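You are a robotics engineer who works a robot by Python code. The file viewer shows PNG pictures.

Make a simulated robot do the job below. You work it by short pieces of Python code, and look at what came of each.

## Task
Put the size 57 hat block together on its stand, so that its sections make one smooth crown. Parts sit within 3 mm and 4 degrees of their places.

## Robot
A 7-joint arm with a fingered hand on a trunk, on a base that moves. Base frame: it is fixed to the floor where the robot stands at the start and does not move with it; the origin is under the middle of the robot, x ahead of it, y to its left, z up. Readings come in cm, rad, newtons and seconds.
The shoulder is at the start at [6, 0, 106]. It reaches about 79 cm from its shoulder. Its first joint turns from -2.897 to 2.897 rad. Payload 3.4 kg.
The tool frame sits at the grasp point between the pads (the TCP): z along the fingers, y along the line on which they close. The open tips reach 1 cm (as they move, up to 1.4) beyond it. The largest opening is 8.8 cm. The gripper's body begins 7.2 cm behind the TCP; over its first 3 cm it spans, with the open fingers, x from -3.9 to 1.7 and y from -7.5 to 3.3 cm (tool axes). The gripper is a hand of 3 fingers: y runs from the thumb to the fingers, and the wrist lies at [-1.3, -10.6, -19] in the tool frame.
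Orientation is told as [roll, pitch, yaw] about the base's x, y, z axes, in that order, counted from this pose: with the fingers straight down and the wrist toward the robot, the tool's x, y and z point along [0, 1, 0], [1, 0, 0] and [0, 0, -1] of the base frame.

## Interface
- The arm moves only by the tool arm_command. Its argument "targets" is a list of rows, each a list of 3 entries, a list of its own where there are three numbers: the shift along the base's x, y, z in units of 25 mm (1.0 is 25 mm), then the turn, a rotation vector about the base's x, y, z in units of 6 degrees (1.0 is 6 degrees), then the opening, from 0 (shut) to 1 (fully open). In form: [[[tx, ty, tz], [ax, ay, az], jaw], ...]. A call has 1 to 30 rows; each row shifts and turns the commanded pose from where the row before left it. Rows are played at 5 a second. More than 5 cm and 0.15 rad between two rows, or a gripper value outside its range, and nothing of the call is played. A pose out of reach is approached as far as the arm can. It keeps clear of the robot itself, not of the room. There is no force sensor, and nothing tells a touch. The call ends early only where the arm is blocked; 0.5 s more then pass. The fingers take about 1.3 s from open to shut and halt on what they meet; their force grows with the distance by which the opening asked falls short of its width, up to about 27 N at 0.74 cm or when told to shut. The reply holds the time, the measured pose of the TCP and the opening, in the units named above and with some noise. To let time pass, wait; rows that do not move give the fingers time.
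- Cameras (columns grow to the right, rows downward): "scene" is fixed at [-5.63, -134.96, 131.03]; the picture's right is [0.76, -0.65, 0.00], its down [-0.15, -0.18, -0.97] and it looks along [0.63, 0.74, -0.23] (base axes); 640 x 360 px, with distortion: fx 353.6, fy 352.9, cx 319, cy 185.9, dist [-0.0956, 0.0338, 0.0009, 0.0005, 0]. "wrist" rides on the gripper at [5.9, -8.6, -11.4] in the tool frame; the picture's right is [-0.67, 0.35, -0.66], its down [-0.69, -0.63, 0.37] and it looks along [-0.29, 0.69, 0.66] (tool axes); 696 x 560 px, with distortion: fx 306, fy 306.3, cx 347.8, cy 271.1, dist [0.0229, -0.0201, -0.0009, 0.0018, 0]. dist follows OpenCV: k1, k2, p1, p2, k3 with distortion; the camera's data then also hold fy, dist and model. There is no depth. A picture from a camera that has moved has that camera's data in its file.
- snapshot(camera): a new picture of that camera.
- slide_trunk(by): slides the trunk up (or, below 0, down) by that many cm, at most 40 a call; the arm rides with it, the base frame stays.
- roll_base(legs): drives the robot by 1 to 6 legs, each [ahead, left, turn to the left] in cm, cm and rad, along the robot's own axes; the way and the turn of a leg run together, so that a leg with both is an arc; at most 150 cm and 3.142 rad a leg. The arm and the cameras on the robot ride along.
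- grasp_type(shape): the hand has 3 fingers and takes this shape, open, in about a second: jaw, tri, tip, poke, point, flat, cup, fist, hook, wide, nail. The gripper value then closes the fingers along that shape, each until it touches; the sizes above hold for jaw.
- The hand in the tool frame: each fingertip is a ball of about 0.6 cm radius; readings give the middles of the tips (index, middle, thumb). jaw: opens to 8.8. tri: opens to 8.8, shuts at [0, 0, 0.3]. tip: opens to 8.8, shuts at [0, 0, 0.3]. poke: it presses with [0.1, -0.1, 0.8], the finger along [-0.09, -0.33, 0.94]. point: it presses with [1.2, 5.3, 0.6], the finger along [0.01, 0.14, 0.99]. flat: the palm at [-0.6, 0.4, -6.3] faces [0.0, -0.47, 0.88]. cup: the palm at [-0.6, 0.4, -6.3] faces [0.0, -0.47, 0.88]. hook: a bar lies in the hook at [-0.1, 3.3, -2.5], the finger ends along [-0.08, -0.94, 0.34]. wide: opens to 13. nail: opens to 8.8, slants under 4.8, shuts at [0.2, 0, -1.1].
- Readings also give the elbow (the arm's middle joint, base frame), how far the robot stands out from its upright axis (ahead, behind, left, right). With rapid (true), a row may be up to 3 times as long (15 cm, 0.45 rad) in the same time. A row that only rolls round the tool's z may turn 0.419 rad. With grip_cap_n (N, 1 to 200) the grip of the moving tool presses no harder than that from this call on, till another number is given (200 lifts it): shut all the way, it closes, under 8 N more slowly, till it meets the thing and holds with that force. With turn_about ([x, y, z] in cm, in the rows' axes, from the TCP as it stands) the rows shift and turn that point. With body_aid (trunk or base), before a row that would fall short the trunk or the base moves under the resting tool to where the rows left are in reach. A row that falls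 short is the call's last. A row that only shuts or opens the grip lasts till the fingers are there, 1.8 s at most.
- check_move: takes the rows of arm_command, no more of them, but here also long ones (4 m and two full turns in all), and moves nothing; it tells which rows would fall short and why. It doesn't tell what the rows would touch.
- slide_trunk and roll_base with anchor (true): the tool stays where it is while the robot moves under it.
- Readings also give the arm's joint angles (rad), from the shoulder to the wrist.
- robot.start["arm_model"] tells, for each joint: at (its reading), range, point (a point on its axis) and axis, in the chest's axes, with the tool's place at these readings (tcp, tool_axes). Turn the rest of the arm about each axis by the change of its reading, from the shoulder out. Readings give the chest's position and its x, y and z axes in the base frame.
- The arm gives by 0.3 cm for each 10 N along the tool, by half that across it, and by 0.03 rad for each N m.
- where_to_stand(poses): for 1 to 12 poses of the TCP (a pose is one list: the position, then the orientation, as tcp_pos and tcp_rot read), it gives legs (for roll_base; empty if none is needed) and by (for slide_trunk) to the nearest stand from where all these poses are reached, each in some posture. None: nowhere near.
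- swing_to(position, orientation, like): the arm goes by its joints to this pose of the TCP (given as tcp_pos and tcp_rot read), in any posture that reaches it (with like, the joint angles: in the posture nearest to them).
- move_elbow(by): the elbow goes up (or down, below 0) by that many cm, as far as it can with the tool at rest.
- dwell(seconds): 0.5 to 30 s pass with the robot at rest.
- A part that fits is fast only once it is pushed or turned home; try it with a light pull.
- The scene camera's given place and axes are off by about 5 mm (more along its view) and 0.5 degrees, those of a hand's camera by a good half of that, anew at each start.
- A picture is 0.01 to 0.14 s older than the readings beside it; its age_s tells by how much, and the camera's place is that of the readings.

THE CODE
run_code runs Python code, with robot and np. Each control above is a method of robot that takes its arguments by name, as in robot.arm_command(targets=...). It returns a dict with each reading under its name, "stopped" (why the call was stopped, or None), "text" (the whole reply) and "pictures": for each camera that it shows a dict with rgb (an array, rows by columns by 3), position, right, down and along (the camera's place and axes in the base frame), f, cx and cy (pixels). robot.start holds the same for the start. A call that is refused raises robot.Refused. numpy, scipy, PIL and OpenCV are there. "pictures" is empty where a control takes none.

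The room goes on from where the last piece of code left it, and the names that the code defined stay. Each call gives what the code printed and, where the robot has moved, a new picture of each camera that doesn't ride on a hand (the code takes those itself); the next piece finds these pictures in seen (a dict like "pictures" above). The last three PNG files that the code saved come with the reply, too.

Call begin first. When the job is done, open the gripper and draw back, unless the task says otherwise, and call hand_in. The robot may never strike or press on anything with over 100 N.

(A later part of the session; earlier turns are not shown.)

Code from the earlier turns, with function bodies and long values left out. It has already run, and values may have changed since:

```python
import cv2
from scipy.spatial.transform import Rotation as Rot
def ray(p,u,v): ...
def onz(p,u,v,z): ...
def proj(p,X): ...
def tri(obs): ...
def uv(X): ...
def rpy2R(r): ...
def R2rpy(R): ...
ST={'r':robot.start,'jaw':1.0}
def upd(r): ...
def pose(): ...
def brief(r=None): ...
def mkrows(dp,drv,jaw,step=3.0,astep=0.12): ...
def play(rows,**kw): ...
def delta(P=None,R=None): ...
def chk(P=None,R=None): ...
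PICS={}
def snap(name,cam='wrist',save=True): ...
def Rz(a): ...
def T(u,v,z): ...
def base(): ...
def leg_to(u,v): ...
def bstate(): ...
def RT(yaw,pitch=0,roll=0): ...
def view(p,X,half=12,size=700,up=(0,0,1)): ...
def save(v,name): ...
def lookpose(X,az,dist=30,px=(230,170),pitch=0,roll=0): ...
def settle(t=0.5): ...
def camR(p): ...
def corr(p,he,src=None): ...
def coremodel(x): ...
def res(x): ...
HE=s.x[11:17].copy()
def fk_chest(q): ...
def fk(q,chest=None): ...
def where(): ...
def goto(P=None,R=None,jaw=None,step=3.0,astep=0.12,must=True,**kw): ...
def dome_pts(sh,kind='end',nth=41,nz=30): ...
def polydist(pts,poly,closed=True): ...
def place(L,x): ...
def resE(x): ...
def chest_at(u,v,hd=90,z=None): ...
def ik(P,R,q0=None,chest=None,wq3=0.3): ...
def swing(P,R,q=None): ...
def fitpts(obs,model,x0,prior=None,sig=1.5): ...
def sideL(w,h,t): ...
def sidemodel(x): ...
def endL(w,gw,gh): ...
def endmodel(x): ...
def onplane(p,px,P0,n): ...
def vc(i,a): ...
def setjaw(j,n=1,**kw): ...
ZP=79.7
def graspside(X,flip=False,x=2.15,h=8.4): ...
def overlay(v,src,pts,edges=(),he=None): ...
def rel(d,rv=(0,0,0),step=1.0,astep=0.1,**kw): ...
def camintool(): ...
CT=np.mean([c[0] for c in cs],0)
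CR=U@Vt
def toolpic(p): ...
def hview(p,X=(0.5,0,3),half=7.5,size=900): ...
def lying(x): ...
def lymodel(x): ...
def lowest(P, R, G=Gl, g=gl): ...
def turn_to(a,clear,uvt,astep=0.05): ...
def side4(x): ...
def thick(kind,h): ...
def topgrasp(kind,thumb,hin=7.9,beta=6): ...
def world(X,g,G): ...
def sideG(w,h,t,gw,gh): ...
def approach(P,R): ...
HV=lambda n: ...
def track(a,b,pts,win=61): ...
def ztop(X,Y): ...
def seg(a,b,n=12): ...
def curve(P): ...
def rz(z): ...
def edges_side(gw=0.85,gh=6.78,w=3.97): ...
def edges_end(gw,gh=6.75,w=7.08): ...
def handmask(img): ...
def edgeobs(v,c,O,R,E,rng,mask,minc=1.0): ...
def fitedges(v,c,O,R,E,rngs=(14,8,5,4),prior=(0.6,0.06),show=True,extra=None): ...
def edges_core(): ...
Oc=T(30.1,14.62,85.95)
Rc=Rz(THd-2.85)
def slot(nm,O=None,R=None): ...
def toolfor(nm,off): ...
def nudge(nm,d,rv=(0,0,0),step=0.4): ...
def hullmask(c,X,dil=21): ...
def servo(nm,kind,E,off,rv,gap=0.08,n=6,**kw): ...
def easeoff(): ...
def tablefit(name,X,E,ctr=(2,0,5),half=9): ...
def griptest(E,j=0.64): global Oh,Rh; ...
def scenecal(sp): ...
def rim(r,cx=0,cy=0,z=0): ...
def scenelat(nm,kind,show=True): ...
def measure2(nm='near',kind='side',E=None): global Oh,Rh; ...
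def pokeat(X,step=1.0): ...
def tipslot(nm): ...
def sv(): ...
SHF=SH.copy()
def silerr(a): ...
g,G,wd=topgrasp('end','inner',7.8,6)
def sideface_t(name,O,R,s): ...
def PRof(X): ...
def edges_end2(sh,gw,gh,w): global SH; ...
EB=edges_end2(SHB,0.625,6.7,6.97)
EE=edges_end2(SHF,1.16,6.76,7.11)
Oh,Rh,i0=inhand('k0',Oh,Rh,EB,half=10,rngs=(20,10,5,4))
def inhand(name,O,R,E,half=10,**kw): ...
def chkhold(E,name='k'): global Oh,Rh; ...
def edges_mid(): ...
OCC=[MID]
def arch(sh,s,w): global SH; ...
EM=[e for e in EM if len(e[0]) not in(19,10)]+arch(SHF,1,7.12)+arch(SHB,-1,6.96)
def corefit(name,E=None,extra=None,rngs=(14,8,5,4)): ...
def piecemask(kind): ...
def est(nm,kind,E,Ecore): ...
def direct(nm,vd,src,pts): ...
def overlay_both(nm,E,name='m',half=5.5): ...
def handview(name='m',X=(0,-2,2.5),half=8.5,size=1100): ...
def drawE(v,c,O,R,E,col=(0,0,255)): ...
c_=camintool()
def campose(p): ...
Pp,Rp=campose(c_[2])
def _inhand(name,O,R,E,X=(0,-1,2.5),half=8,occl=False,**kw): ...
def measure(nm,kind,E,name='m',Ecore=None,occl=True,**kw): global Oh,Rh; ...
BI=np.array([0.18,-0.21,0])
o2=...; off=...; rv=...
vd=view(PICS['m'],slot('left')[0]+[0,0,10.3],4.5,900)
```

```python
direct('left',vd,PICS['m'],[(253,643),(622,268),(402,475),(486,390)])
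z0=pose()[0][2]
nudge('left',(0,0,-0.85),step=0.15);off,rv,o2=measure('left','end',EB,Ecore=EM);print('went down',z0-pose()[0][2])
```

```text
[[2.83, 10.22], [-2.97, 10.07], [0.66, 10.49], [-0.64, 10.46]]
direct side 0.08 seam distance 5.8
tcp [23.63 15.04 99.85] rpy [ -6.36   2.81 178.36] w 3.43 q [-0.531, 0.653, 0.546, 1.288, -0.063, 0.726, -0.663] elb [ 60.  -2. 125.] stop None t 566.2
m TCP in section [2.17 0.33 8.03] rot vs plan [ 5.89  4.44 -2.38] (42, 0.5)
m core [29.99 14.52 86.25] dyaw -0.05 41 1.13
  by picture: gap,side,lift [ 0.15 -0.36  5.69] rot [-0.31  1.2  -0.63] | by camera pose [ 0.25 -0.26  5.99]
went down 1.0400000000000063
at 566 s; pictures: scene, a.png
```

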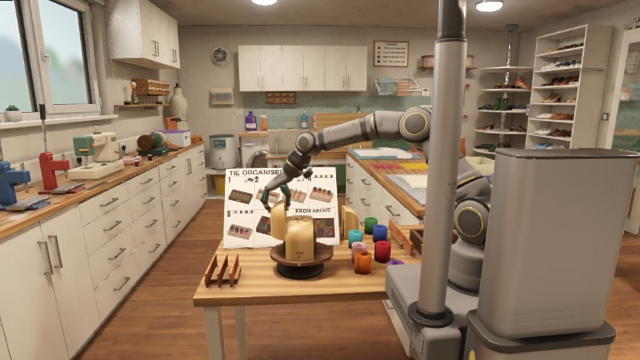

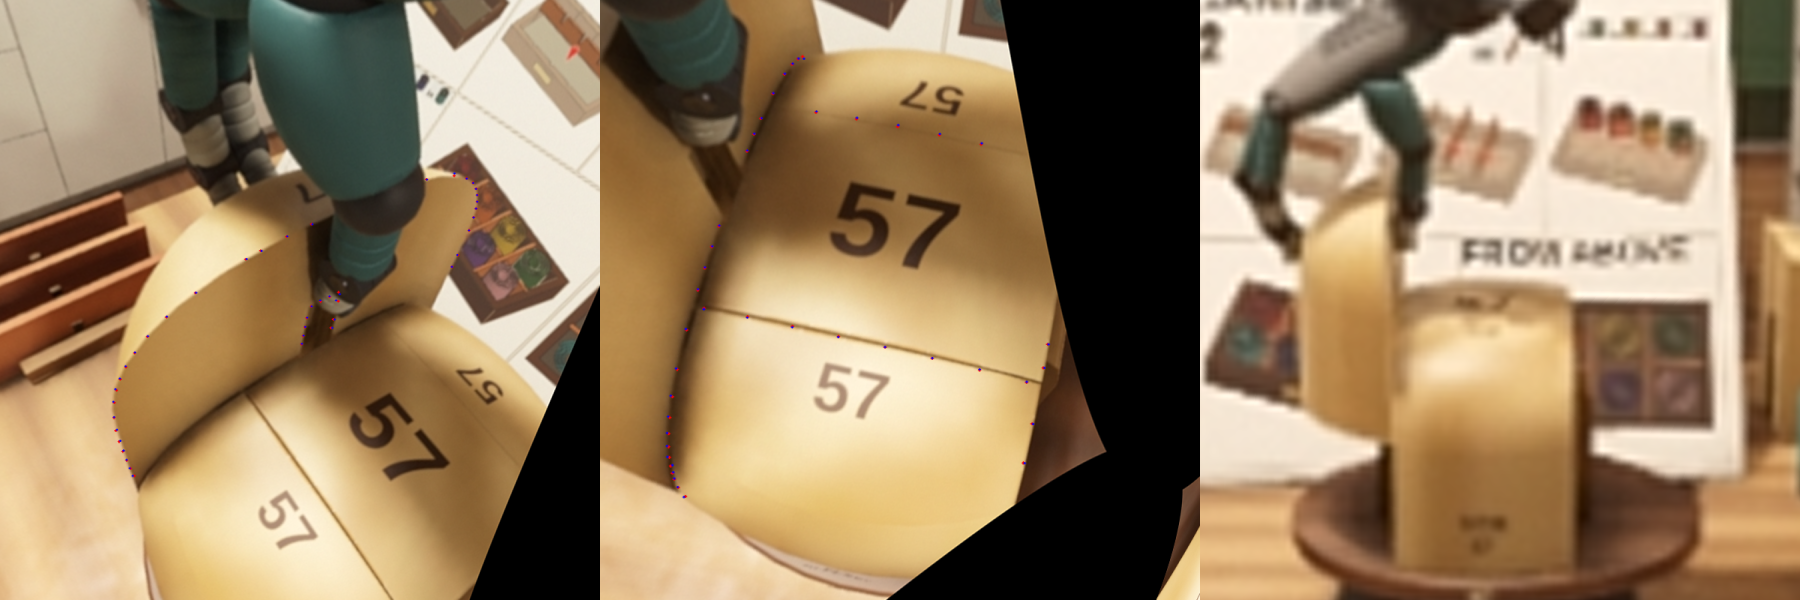

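```python
nudge('left',(0,0,-1.3),step=0.25);off,rv,o2=measure('left','end',EB,Ecore=EM)
if o2[2]<5.0:
    nudge('left',(0,0,3.5-o2[2]),step=0.25);off,rv,o2=measure('left','end',EB,Ecore=EM)
```

```text
tcp [23.66 15.   98.73] rpy [ -6.25   2.86 178.53] w 3.42 q [-0.527, 0.663, 0.546, 1.314, -0.065, 0.691, -0.668] elb [ 60.  -1. 125.] stop None t 568.4
m TCP in section [2.14 0.29 8.09] rot vs plan [ 4.73  3.89 -2.73] (33, 0.52)
m core [29.97 14.66 86.23] dyaw 0.19 42 1.03
  by picture: gap,side,lift [ 0.22 -0.42  4.44] rot [-1.5   0.61 -1.08] | by camera pose [ 0.35 -0.43  4.72]
tcp [23.55 15.22 97.41] rpy [ -6.25   2.86 178.53] w 3.42 q [-0.527, 0.681, 0.543, 1.33, -0.068, 0.661, -0.674] elb [ 59.  -1. 125.] stop None t 570.6
m TCP in section [2.11 0.31 8.13] rot vs plan [ 5.32  3.91 -2.93] (21, 0.47)
m core [30.   14.69 86.18] dyaw 0.02 33 1.43
  by picture: gap,side,lift [ 0.3  -0.43  3.24] rot [-0.92  0.57 -1.2 ] | by camera pose [ 0.41 -0.49  3.47]
at 571 s; pictures: scene, a.png
```

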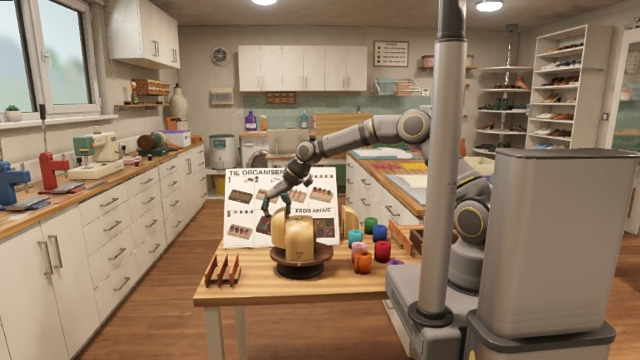

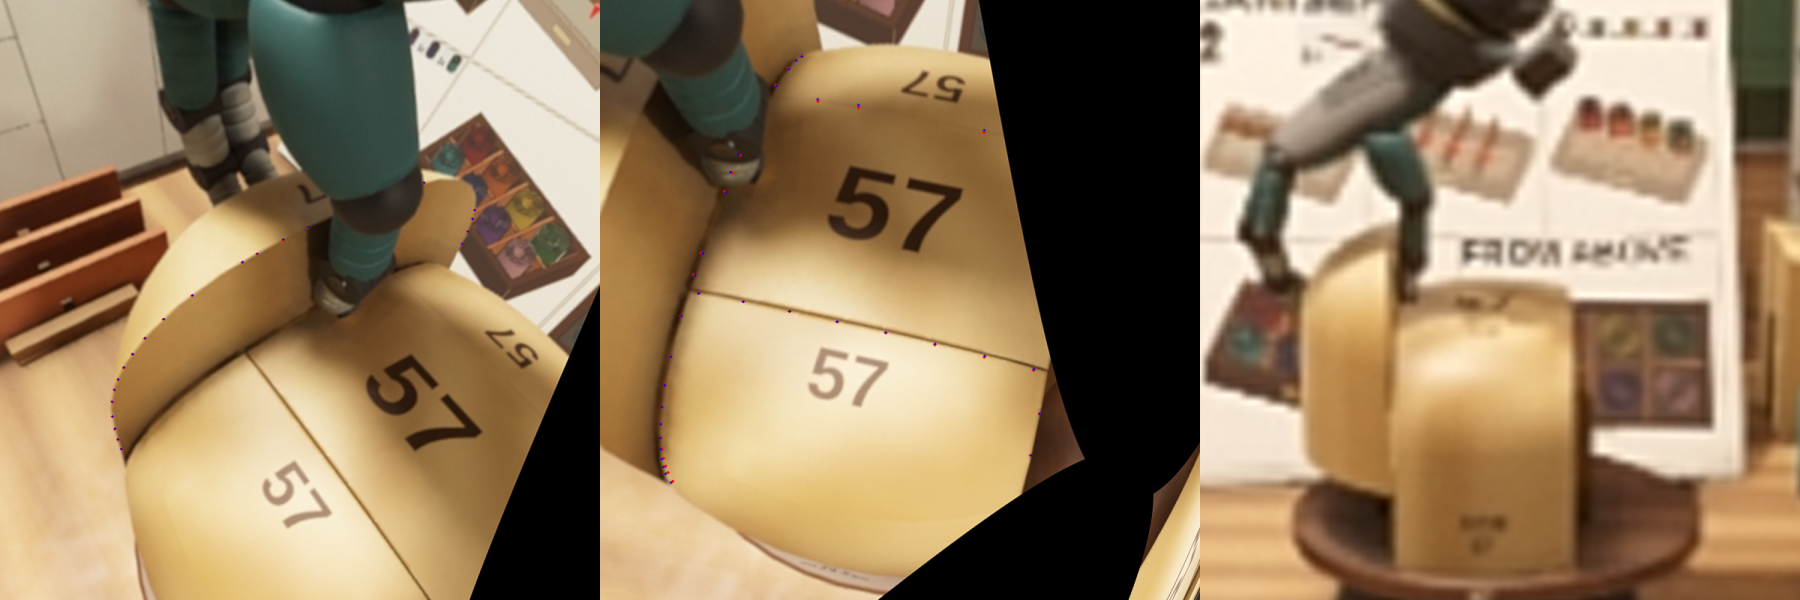

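```python
easeoff()
```

```text
w 3.47 [[0.58, 2.32, 0.28], [-0.86, 2.26, 0.29], [-0.05, -2.76, 0.36]]
w 3.77 [[0.4, 2.36, 0.33], [-0.86, 2.26, 0.29], [-0.05, -2.76, 0.36]]
w 3.8 [[0.54, 2.42, 0.31], [-0.89, 2.3, 0.37], [-0.03, -2.79, 0.18]]
w 3.44 [[0.49, 2.13, 0.28], [-0.89, 2.21, 0.4], [0.05, -2.52, 0.12]]
w 5.33 [[0.47, 3.32, 0.26], [-0.85, 3.32, 0.43], [-0.05, -3.39, 0.28]]
w 6.58 [[0.55, 3.91, 0.31], [-0.88, 3.94, 0.41], [0.06, -3.99, 0.23]]
tcp [23.55 15.22 97.47] rpy [ -6.47   2.86 178.48] w 6.58 q [-0.529, 0.681, 0.541, 1.326, -0.07, 0.665, -0.672] elb [ 59.  -1. 125.] stop None t 577.8
at 578 s; pictures: scene, a.png
```

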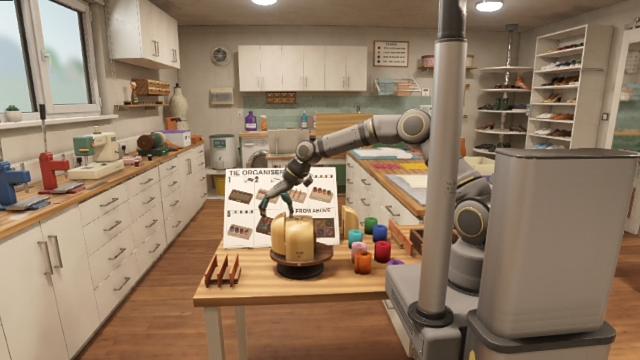

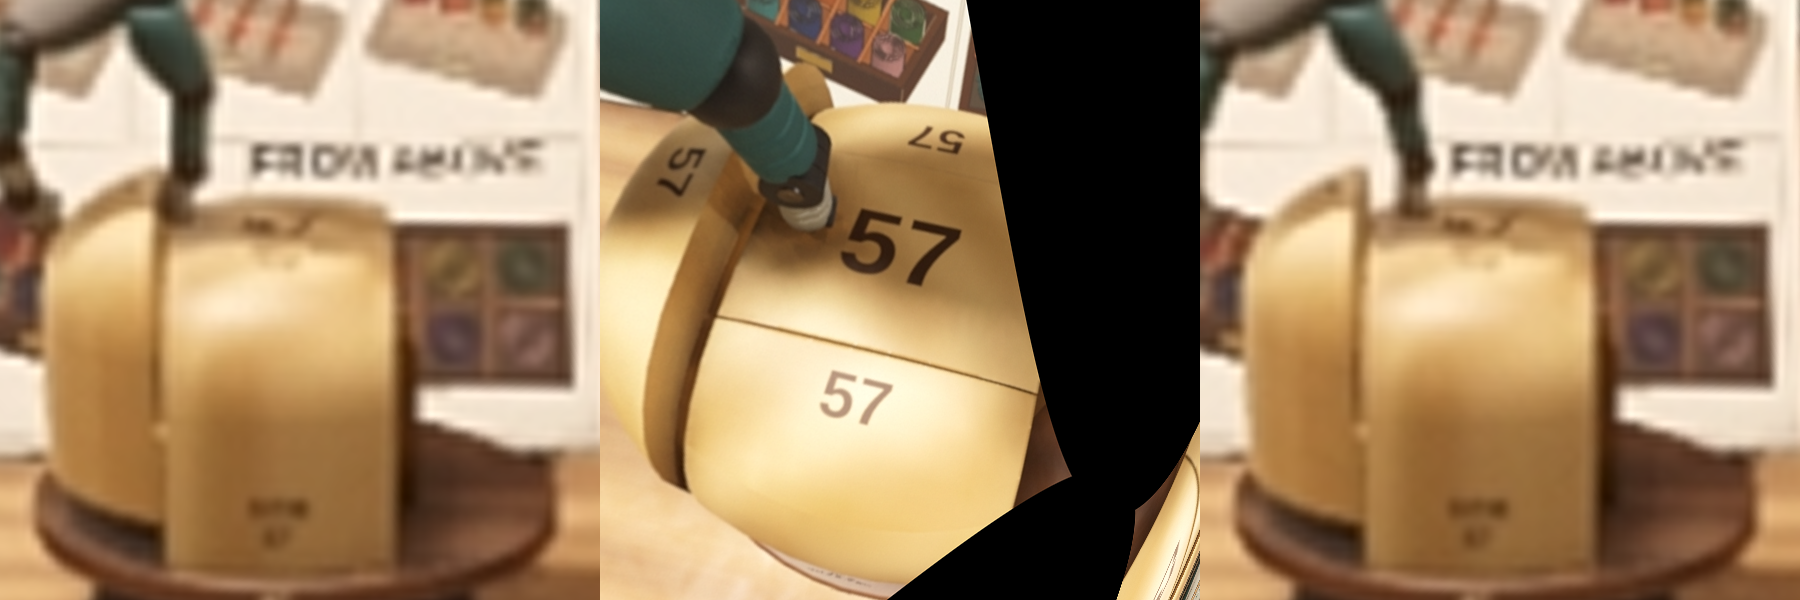

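```python
rel((0,0,7),step=1.5)
upd(robot.grasp_type(shape='poke'));ST['jaw']=1;settle(1)
RP=RT(150);Os,Rs=slot('left')
pokeat(Os+Rs@[1.2,0,16.0],1.5);pokeat(Os+Rs@[1.2,0,13.4],0.8);settle();where();print(tipslot('left'))
ims=[sv()]
for d in ((0,0,-0.8),(-0.1,0,-0.5),(-0.1,0,-0.45)):
    nudge('left',d,step=0.2);print(tipslot('left'));ims.append(sv())
save(ims,'a')
```

```text
tcp [ 24.85  15.12 100.26] rpy [ -0.11   0.   149.77] w 0.0 q [-0.681, 0.489, 0.323, 1.485, -0.14, 0.546, -0.035] elb [ 60.  -5. 128.] stop None t 585.5
[ 1.22 -0.11 13.51]
tcp [24.93 15.07 99.46] rpy [ -0.11   0.   149.77] w 0.0 q [-0.679, 0.501, 0.321, 1.496, -0.141, 0.525, -0.038] elb [ 60.  -5. 127.] stop None t 587.5
[ 1.14 -0.06 12.71]
tcp [24.85 15.08 98.64] rpy [ -0.11   0.   149.77] w 0.0 q [-0.679, 0.504, 0.319, 1.508, -0.143, 0.508, -0.038] elb [ 60.  -5. 128.] stop None t 589.0
[ 1.23 -0.07 11.89]
tcp [25.08 15.04 98.49] rpy [ -0.11   0.   149.77] w 0.0 q [-0.677, 0.503, 0.318, 1.522, -0.143, 0.496, -0.038] elb [ 60.  -5. 127.] stop None t 590.4
[ 0.99 -0.03 11.74]
at 590 s; pictures: scene, a.png
```

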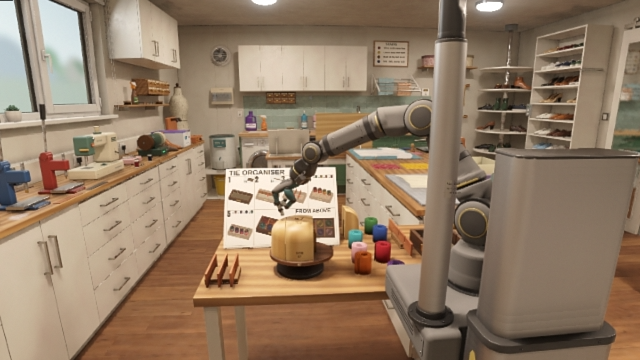

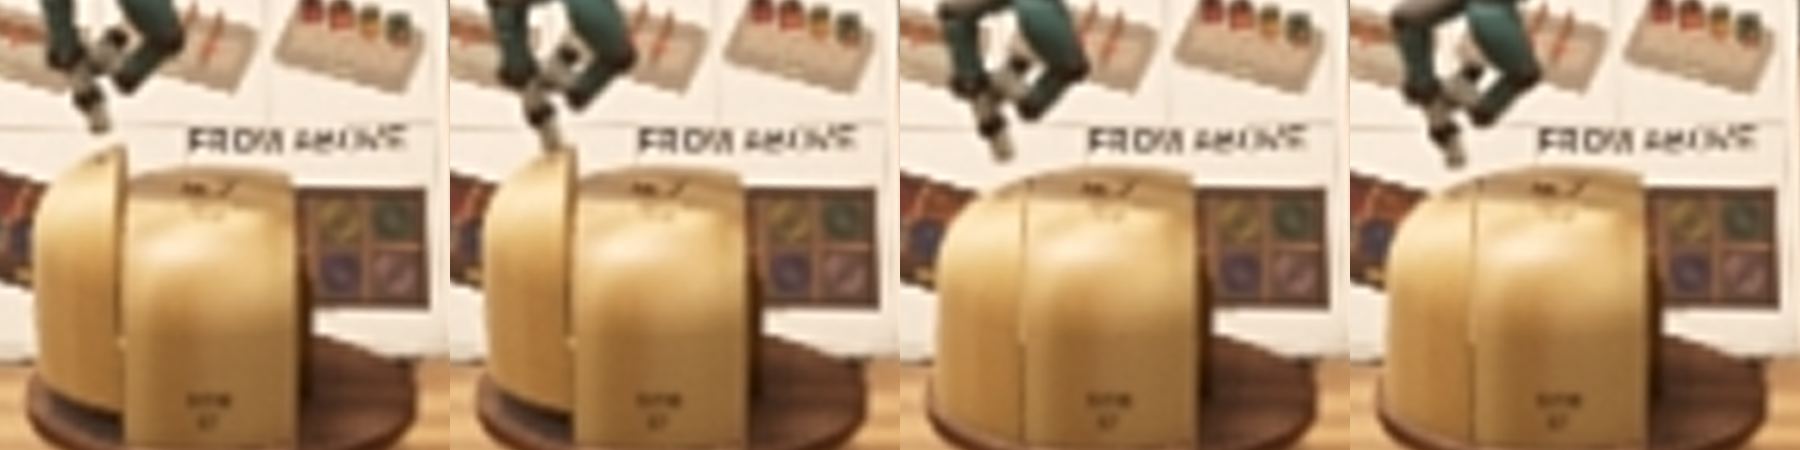

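```python
rel((0,0,7),step=1.5)
upd(robot.grasp_type(shape='jaw'));setjaw(0.9)
vs=[]
for az in (110,175):
    P,R=lookpose(Oc+[0,0,5],az,27);P[2]+=3;goto(P,R);settle();where();vs.append(view(snap('z%d'%az,save=False),Oc+[0,0,5],11,800))
save(vs,'b')
goto(T(68,15,108),RT(110));where()
upd(robot.roll_base(legs=[leg_to(70,-35)]));upd(robot.roll_base(legs=[leg_to(104,-36)]));bstate();where()
swing(T(112,8,106),RT(130))
XE=np.array([104.12,8.9,ZP,180.1]);ims=[];xs=[]
for az in (140,165,190):
    P,R=lookpose(T(103,9,85),az,27);P[2]+=3
    goto(P,R);settle();where();snap('c%d'%az,save=False);x,im=tablefit('c%d'%az,XE,EE,half=10);xs.append(x);ims.append(im)
save(ims,'a');print(np.mean(xs,0),XE)
```

```text
w 7.97 [[0.53, 4.3, 0.38], [-0.91, 4.47, 0.34], [-0.03, -4.59, 0.21]]
tcp [ 41.64   5.6  101.56] rpy [-0.06  0.06 95.57] w 7.99 q [-0.93, -0.136, 0.218, 2.196, -0.71, 0.86, 1.463] elb [ 70. -17. 132.] stop None t 596.9
tcp [ 42.88  21.56 101.42] rpy [  0.57  -0.23 160.77] w 7.99 q [-0.688, 0.274, -0.274, 1.738, 0.766, 0.808, -1.248] elb [ 65.  -8. 130.] stop None t 599.9
tcp [ 67.88  14.78 108.18] rpy [ -0.29  -0.06 109.95] w 7.99 q [-0.323, -0.518, -0.311, 2.283, 0.077, 0.742, -0.391] elb [ 75. -26. 130.] stop None t 603.1
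base uv [104.06 -35.93] hd 89.6669963074951 [43.8, 28.0, 27.5, 27.8] None
tcp [101.42   1.68 108.25] rpy [ -0.29  -0.11 109.89] w 7.99 q [-0.325, -0.518, -0.311, 2.283, 0.077, 0.742, -0.393] elb [108. -39. 130.] stop None t 607.0
tcp [111.93   8.03 106.15] rpy [ -0.06  -0.23 130.12] w 7.99 q [0.309, 0.021, -0.166, 1.89, 0.695, 1.066, -1.477] elb [106. -26. 132.] stop None t 608.8
tcp [117.44   7.24  95.74] rpy [ -0.11   0.23 125.36] w 7.99 q [0.407, 0.22, -0.218, 2.004, 0.876, 0.901, -1.798] elb [109. -22. 131.] stop None t 610.6
c140 [104.03   8.9   79.63] [   0.05   -0.3  -179.79] (95, 0.5)
tcp [116.91  13.65  95.68] rpy [  0.06   0.   150.69] w 7.99 q [0.412, 0.553, -0.141, 1.525, 0.778, 1.215, -1.937] elb [111. -15. 126.] stop None t 612.5
c165 [103.92   8.88  79.68] [   0.09   -0.23 -179.61] (100, 0.52)
tcp [113.68  18.52  95.72] rpy [  0.11   0.23 175.44] w 7.99 q [0.358, 0.871, -0.058, 0.988, 0.648, 1.534, -2.007] elb [112.  -9. 120.] stop None t 615.0
c190 [104.04   8.97  79.87] [   0.29   -0.18 -179.56] (99, 0.51)
[ 104.      8.92   79.73 -179.66] [104.12   8.9   79.7  180.1 ]
at 615 s; pictures: scene, b.png, a.png
```

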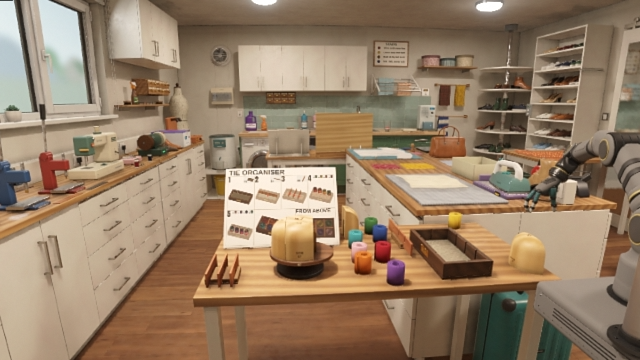

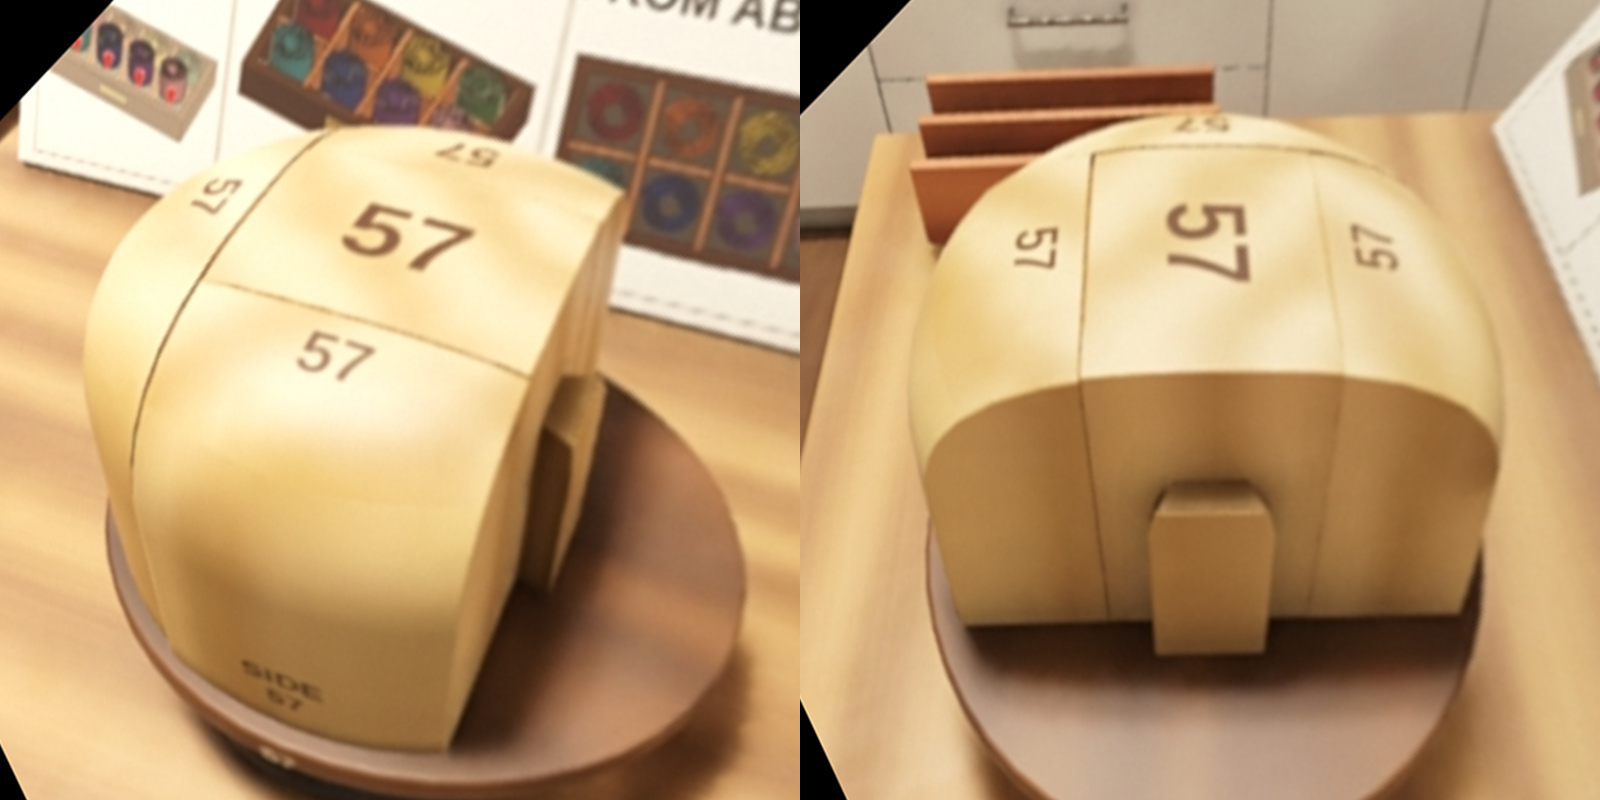

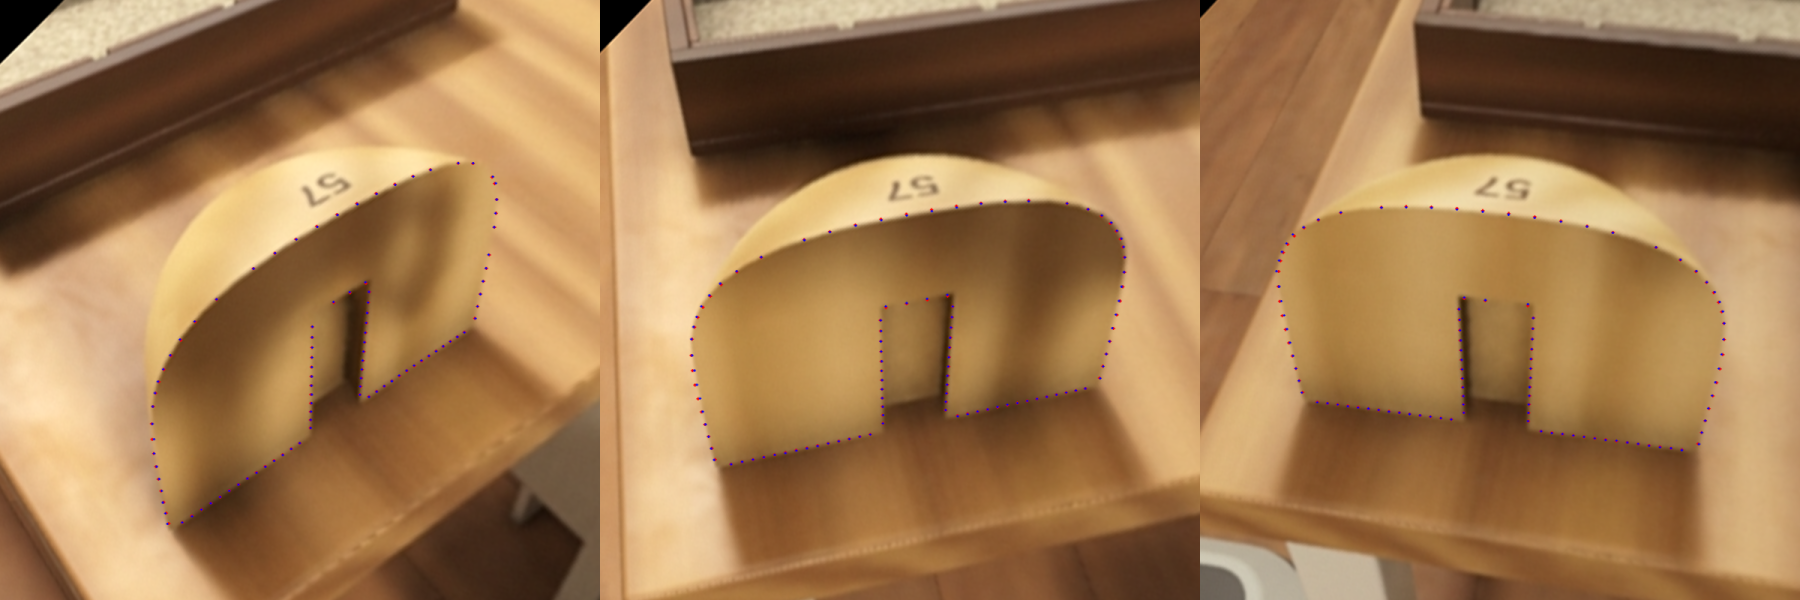

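```python
XE=np.array([104.03,8.91,ZP,180.3]);SH=SHF
g,G,wd=topgrasp('end','inner',7.7,7);print(g,wd);P,R=world(XE,g,G);print(ik(P,R),chk(P+[0,0,8],R))
setjaw(0.9);approach(P,R)
Oh,Rh=-G.T@g,G.T
snap('k0',save=False);Oh,Rh,i0=inhand('k0',Oh,Rh,EE,rngs=(20,10,5,4));save(i0,'a')
```

```text
[2.75 0.1  7.57] 5.480000000000028
(array([ 0.16,  0.52,  0.03,  1.85,  0.63,  0.96, -2.13]), 0.0, 0.0) every row is in reach
fingertips at the last pose, as now bent (base frame): [[106.6, -98.0, 94.3], [107.2, -96.8, 94.4], [114.1, -102.7, 95.6]]
w 7.99 [[0.53, 4.3, 0.38], [-0.91, 4.47, 0.34], [-0.03, -4.59, 0.21]]
tcp [101.2    8.72  87.27] rpy [   0.06    6.76 -179.81] w 7.99 q [0.122, 0.524, -0.012, 1.838, 0.654, 0.976, -2.142] elb [106. -14. 127.] stop None t 620.3
aim [101.28   8.8   87.27]
k0 TCP in section [2.86 0.37 7.47] rot vs plan [0.23 0.48 0.08] (83, 0.52)
at 620 s; pictures: scene, a.png
```

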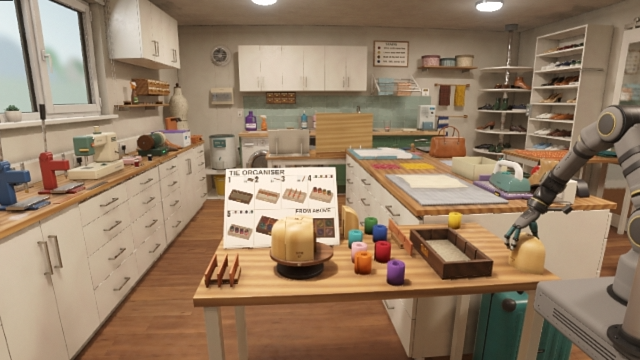

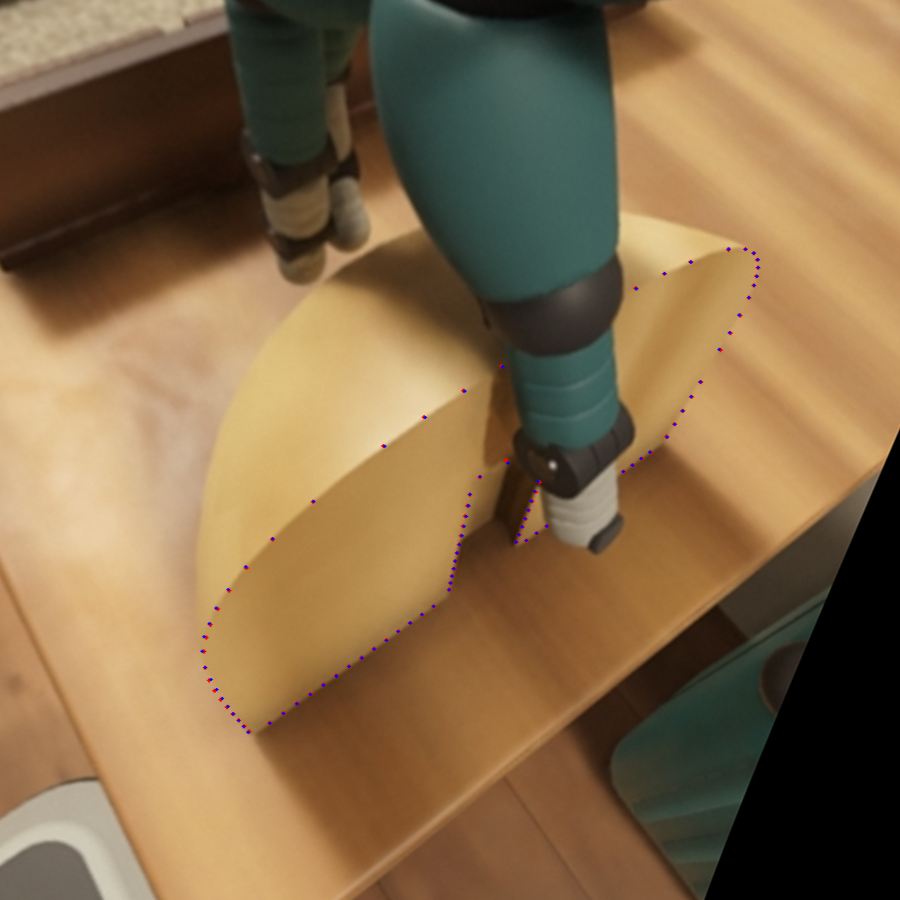

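```python
rel((0,0.17,0.1));settle()
setjaw(0.72,2,grip_cap_n=18);setjaw(0.0,3);where();i0=chkhold(EE)
rel((0,0,0.9),step=0.4);settle();where();chkhold(EE)
rel((-2.5,10,0.2),step=0.8);settle();where();chkhold(EE)
settle(8);print(ST['r']['fingertips']);i1=chkhold(EE);save([i0,i1],'a')
```

```text
w 6.44 [[0.45, 3.74, 0.32], [-0.89, 3.75, 0.32], [0.0, -3.75, 0.29]]
w 4.56 [[0.66, 2.93, 0.31], [-0.89, 2.87, 0.28], [0.0, -3.06, 0.33]]
tcp [101.18   8.96  87.47] rpy [   0.06    6.88 -179.81] w 4.56 q [0.12, 0.524, -0.014, 1.831, 0.649, 0.979, -2.135] elb [106. -14. 127.] stop None t 623.8
k TCP in section [2.77 0.28 7.59] rot vs plan [0.3  1.09 0.7 ] (89, 0.47)
tcp [101.15   8.88  88.35] rpy [   0.17    7.1  -179.75] w 4.49 q [0.115, 0.499, -0.016, 1.831, 0.637, 0.997, -2.114] elb [106. -14. 127.] stop None t 625.4
k TCP in section [2.77 0.28 7.68] rot vs plan [0.65 2.59 0.32] (89, 0.48)
tcp [98.8  18.85 88.53] rpy [   0.17    7.1  -179.75] w 4.36 q [0.049, 0.827, -0.007, 1.269, 0.579, 1.155, -1.902] elb [105.  -8. 121.] stop None t 629.4
k TCP in section [2.77 0.35 7.7 ] rot vs plan [ 0.97  3.19 -0.18] (88, 0.54)
[[0.38, 2.85, 0.3], [-0.87, 2.9, 0.3], [-0.02, -3.13, 0.2]]
k TCP in section [2.77 0.34 7.71] rot vs plan [ 1.02  3.23 -0.53] (87, 0.56)
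at 637 s; pictures: scene, a.png
```

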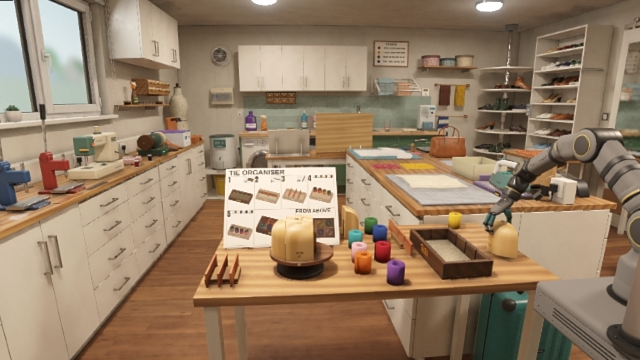

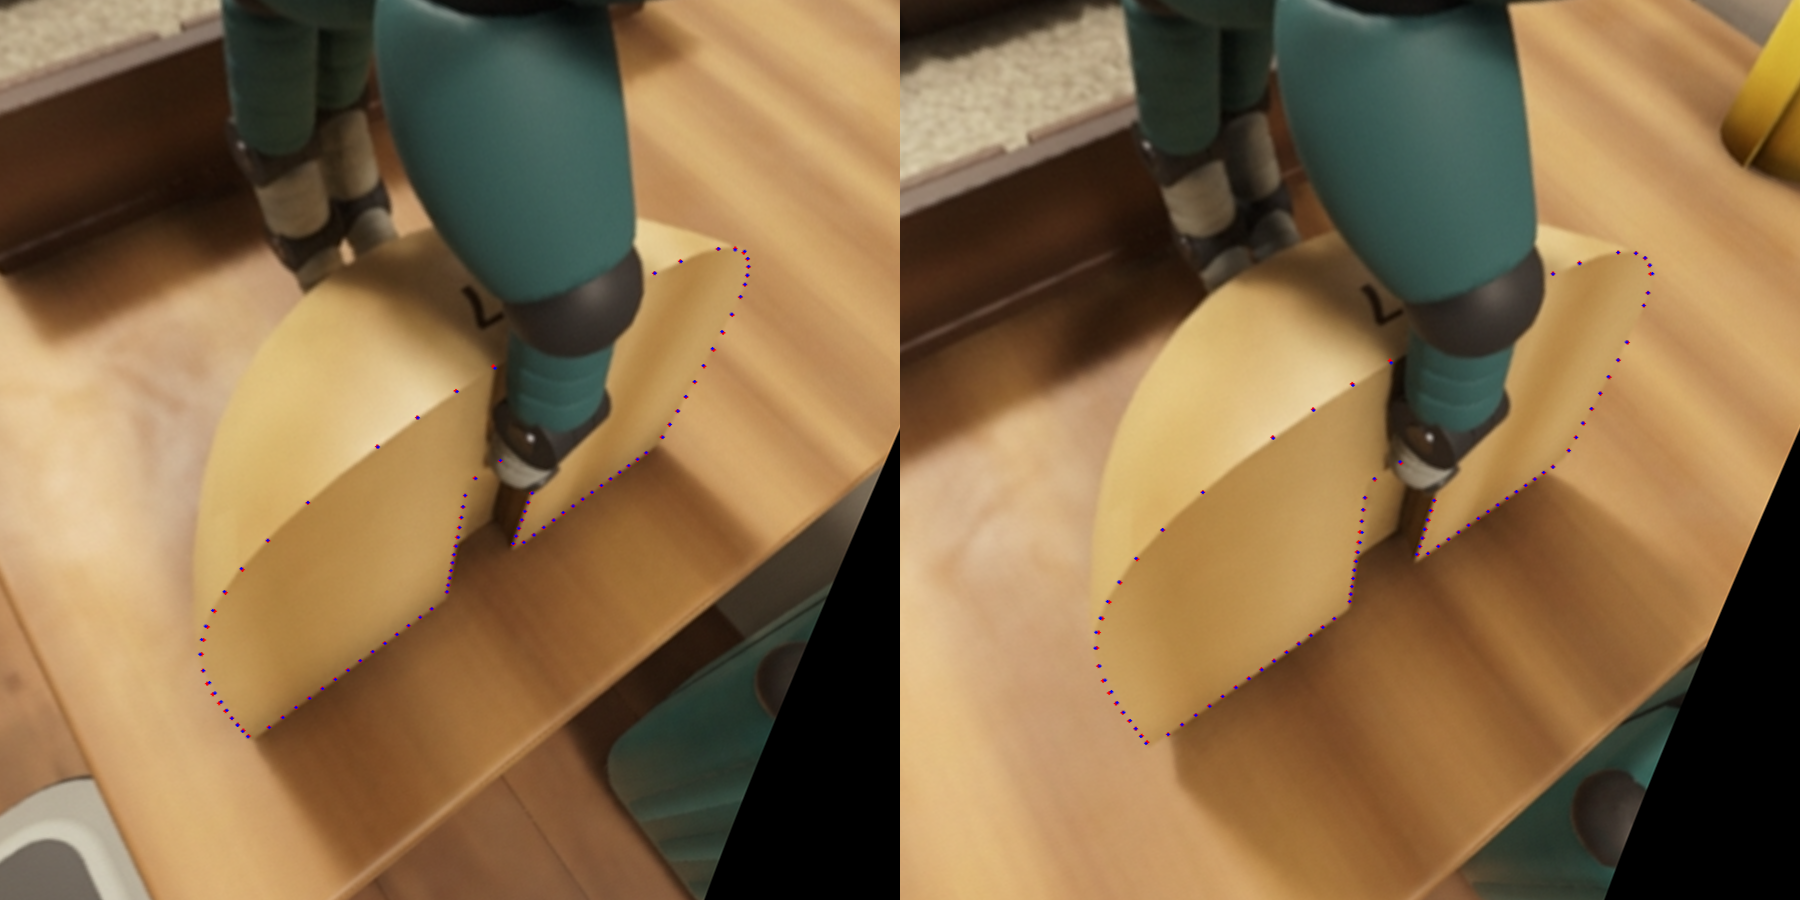

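```python
rel((0,2,6.5),step=0.8);chkhold(EE)
P0=pose()[0];Rn=lambda yaw:RT(yaw,5)
goto(P0,Rn(90),astep=0.06);settle();where();chkhold(EE)
r=upd(robot.roll_base(legs=[leg_to(66,-32)],anchor=True));bstate();where();print(r['text'].split('\n')[0])
img=chkhold(EE);save(img,'a')
print(chk(P0,Rn(-3)),ik(P0,Rn(-3)))
```

```text
k TCP in section [2.78 0.33 7.7 ] rot vs plan [ 0.98  3.19 -0.57] (84, 0.57)
tcp [98.77 20.87 95.24] rpy [-0.17  4.76 89.9 ] w 4.34 q [-0.559, 0.475, -0.565, 1.714, 0.415, 0.482, -0.208] elb [ 98. -16. 128.] stop None t 646.0
k TCP in section [2.78 0.34 7.73] rot vs plan [ 1.26  3.43 -0.77] (73, 0.52)
base uv [ 65.58 -31.66] hd 89.60970052798201 [58.7, 28.0, 27.5, 39.1] None
tcp [98.39 20.91 94.98] rpy [-0.11  4.87 90.07] w 4.35 q [0.517, 0.796, -0.361, 1.155, 0.805, 0.925, -1.134] elb [ 77.  -8. 122.] stop None t 654.4
clock: 654.4
k TCP in section [2.94 0.19 7.41] rot vs plan [3.18 3.14 0.16] (71, 0.54)
every row is in reach
fingertips at the last pose, as now bent (base frame): [[117.8, -90.3, 94.7], [116.9, -91.5, 94.7], [113.0, -87.1, 95.3]] (array([ 0.47,  0.81, -0.03,  1.09, -0.55,  1.06,  1.36]), 0.0, 0.0)
at 654 s; pictures: scene, a.png
```

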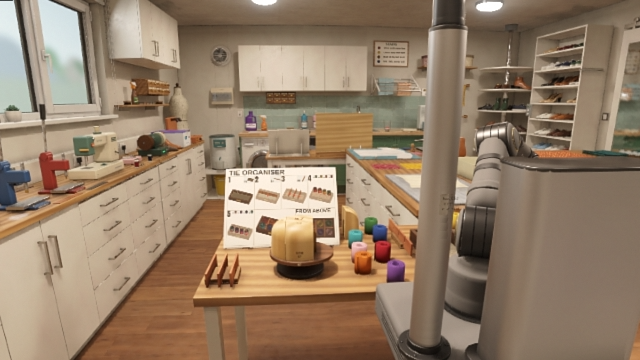

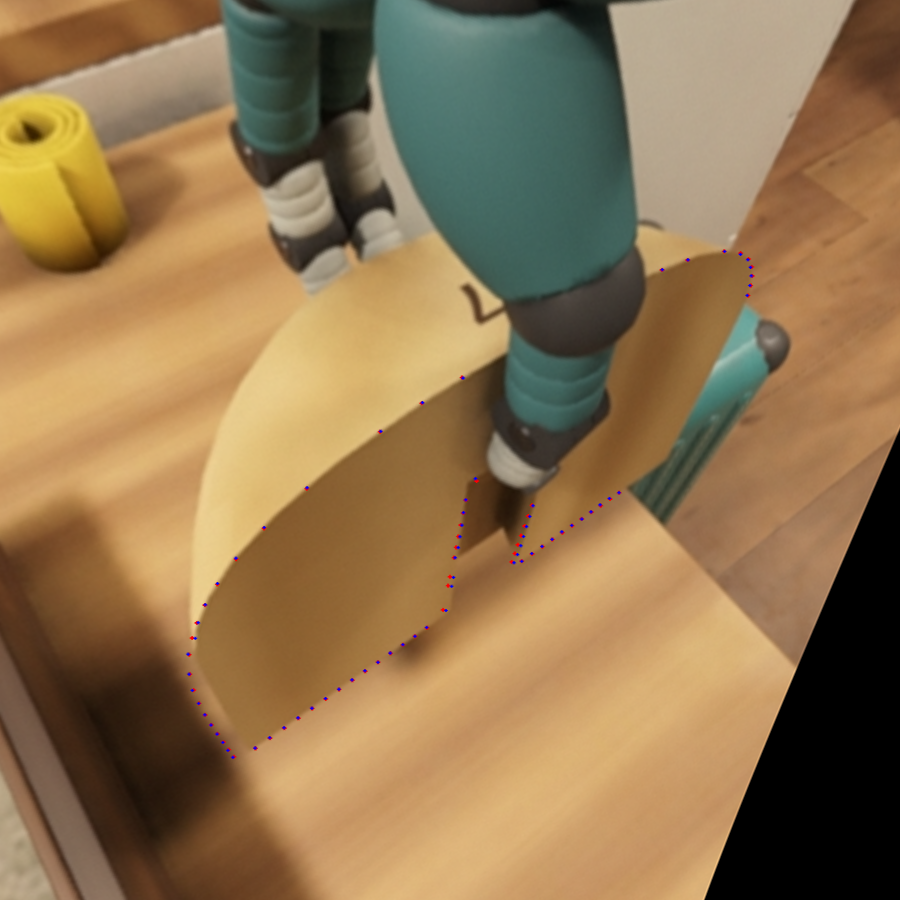

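```python
Rh=Rot.from_rotvec(np.radians([1.26,3.43,-0.77])).as_matrix();Rh=G.T@Rh;Oh=-Rh@np.array([2.78,0.34,7.73])
goto(T(97,17,98),Rn(40),step=1.5,astep=0.06);where()
goto(T(96,14.5,101.5),Rn(-3),step=1.5,astep=0.06);settle();where();chkhold(EE)
upd(robot.roll_base(legs=[leg_to(14,-32)]));bstate();where()
img=chkhold(EE);save(img,'a')
P,R=toolfor('right',(1.8,0,8.4));print(uv(P),ik(P,R),chk(P,R))
```

```text
tcp [96.77 16.96 98.  ] rpy [-0.11  4.87 40.11] w 4.41 q [-0.016, 0.602, -0.846, 1.555, 0.517, 0.642, -0.079] elb [ 68.  -9. 127.] stop None t 658.6
tcp [ 96.09  14.56 101.44] rpy [ 0.17  4.81 -2.87] w 4.41 q [-0.307, 0.833, -1.279, 1.447, 0.412, 1.011, 0.78] elb [ 63.  -6. 123.] stop None t 662.1
k TCP in section [2.8  0.29 7.78] rot vs plan [ 1.5   3.92 -1.42] (82, 0.47)
base uv [ 15.27 -32.68] hd 90.92750345678292 [54.5, 28.0, 27.4, 36.3] None
tcp [ 45.09  14.23 101.59] rpy [ 0.23  4.87 -1.95] w 4.38 q [-0.307, 0.833, -1.279, 1.447, 0.412, 1.011, 0.78] elb [ 12.  -7. 123.] stop None t 665.3
k TCP in section [2.78 0.33 7.81] rot vs plan [ 1.14  4.14 -0.7 ] (82, 0.48)
[ 38.69  14.52 102.16] (array([ 0.32,  0.37, -0.02,  1.55, -0.63,  1.13,  1.52]), 0.0, 0.0) every row is in reach
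fingertips at the last pose, as now bent (base frame): [[65.4, -60.4, 101.6], [64.5, -61.5, 101.7], [60.5, -57.2, 102.0]]
at 665 s; pictures: scene, a.png
```

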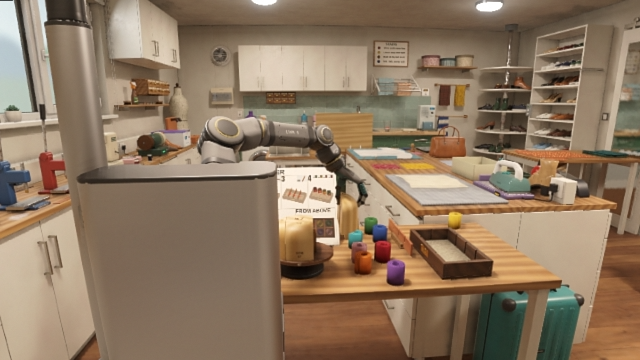

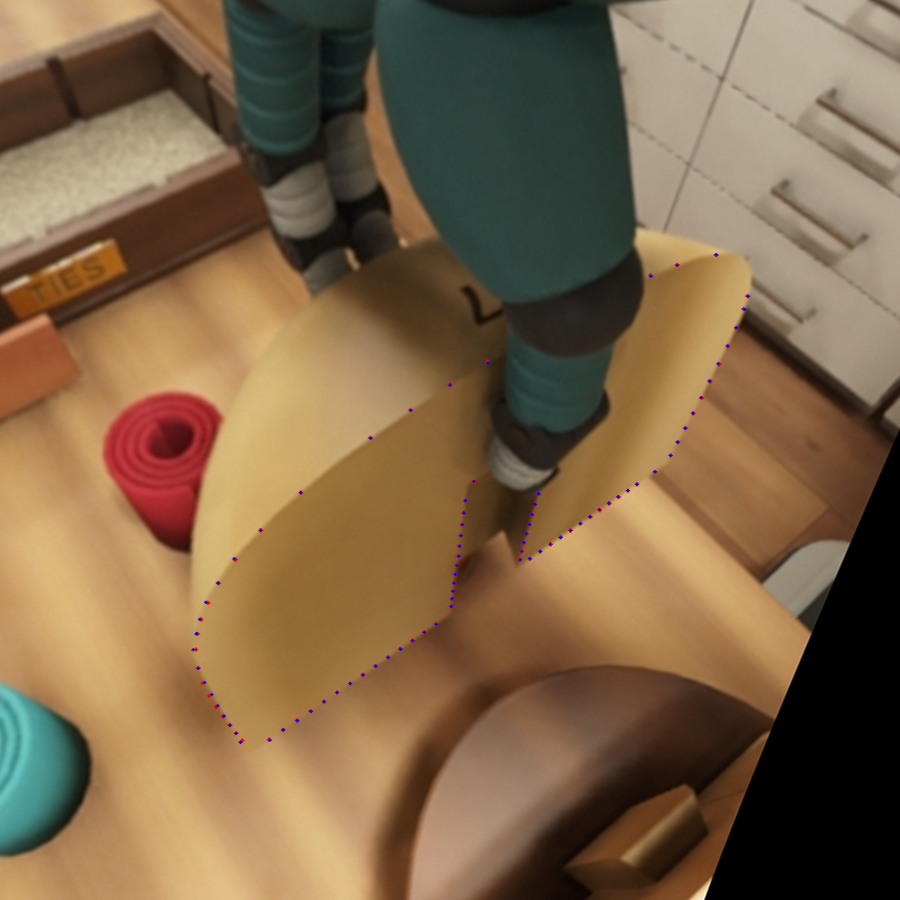

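```python
goto(P,R,step=1.0);settle();where()
off,rv,o2=measure('right','end',EE,Ecore=EM);save(view(PICS['m'],slot('right')[0]+[0,0,8.3],6,800),'b')
nudge('right',(0.6-off[0],-off[1],7.6-o2[2]),-rv*0.8)
off,rv,o2=measure('right','end',EE,Ecore=EM)
```

```text
tcp [ 38.72  14.46 102.13] rpy [-1.15  3.09 -1.89] w 4.29 q [-0.562, 0.819, -1.377, 1.557, 0.337, 1.045, 0.904] elb [  7.  -9. 124.] stop None t 667.8
m TCP in section [2.75 0.38 7.83] rot vs plan [ 3.17  4.69 -0.05] (80, 0.49)
m core [30.02 14.68 86.02] dyaw -0.16 39 0.51
  by picture: gap,side,lift [1.87 0.09 8.33] rot [1.95 0.86 1.19] | by camera pose [1.79 0.12 8.4 ]
tcp [ 37.25  14.62 101.28] rpy [-2.69  2.23 -3.15] w 4.29 q [-0.604, 0.855, -1.381, 1.564, 0.325, 1.072, 0.955] elb [  6.  -8. 123.] stop None t 669.7
m TCP in section [2.76 0.39 7.79] rot vs plan [ 3.54  4.43 -0.5 ] (44, 0.65)
m core [30.03 14.7  86.21] dyaw -0.48 44 1.0
  by picture: gap,side,lift [0.52 0.02 7.34] rot [ 0.8  -0.41 -0.09] | by camera pose [0.45 0.06 7.6 ]
at 670 s; pictures: scene, b.png, a.png
```

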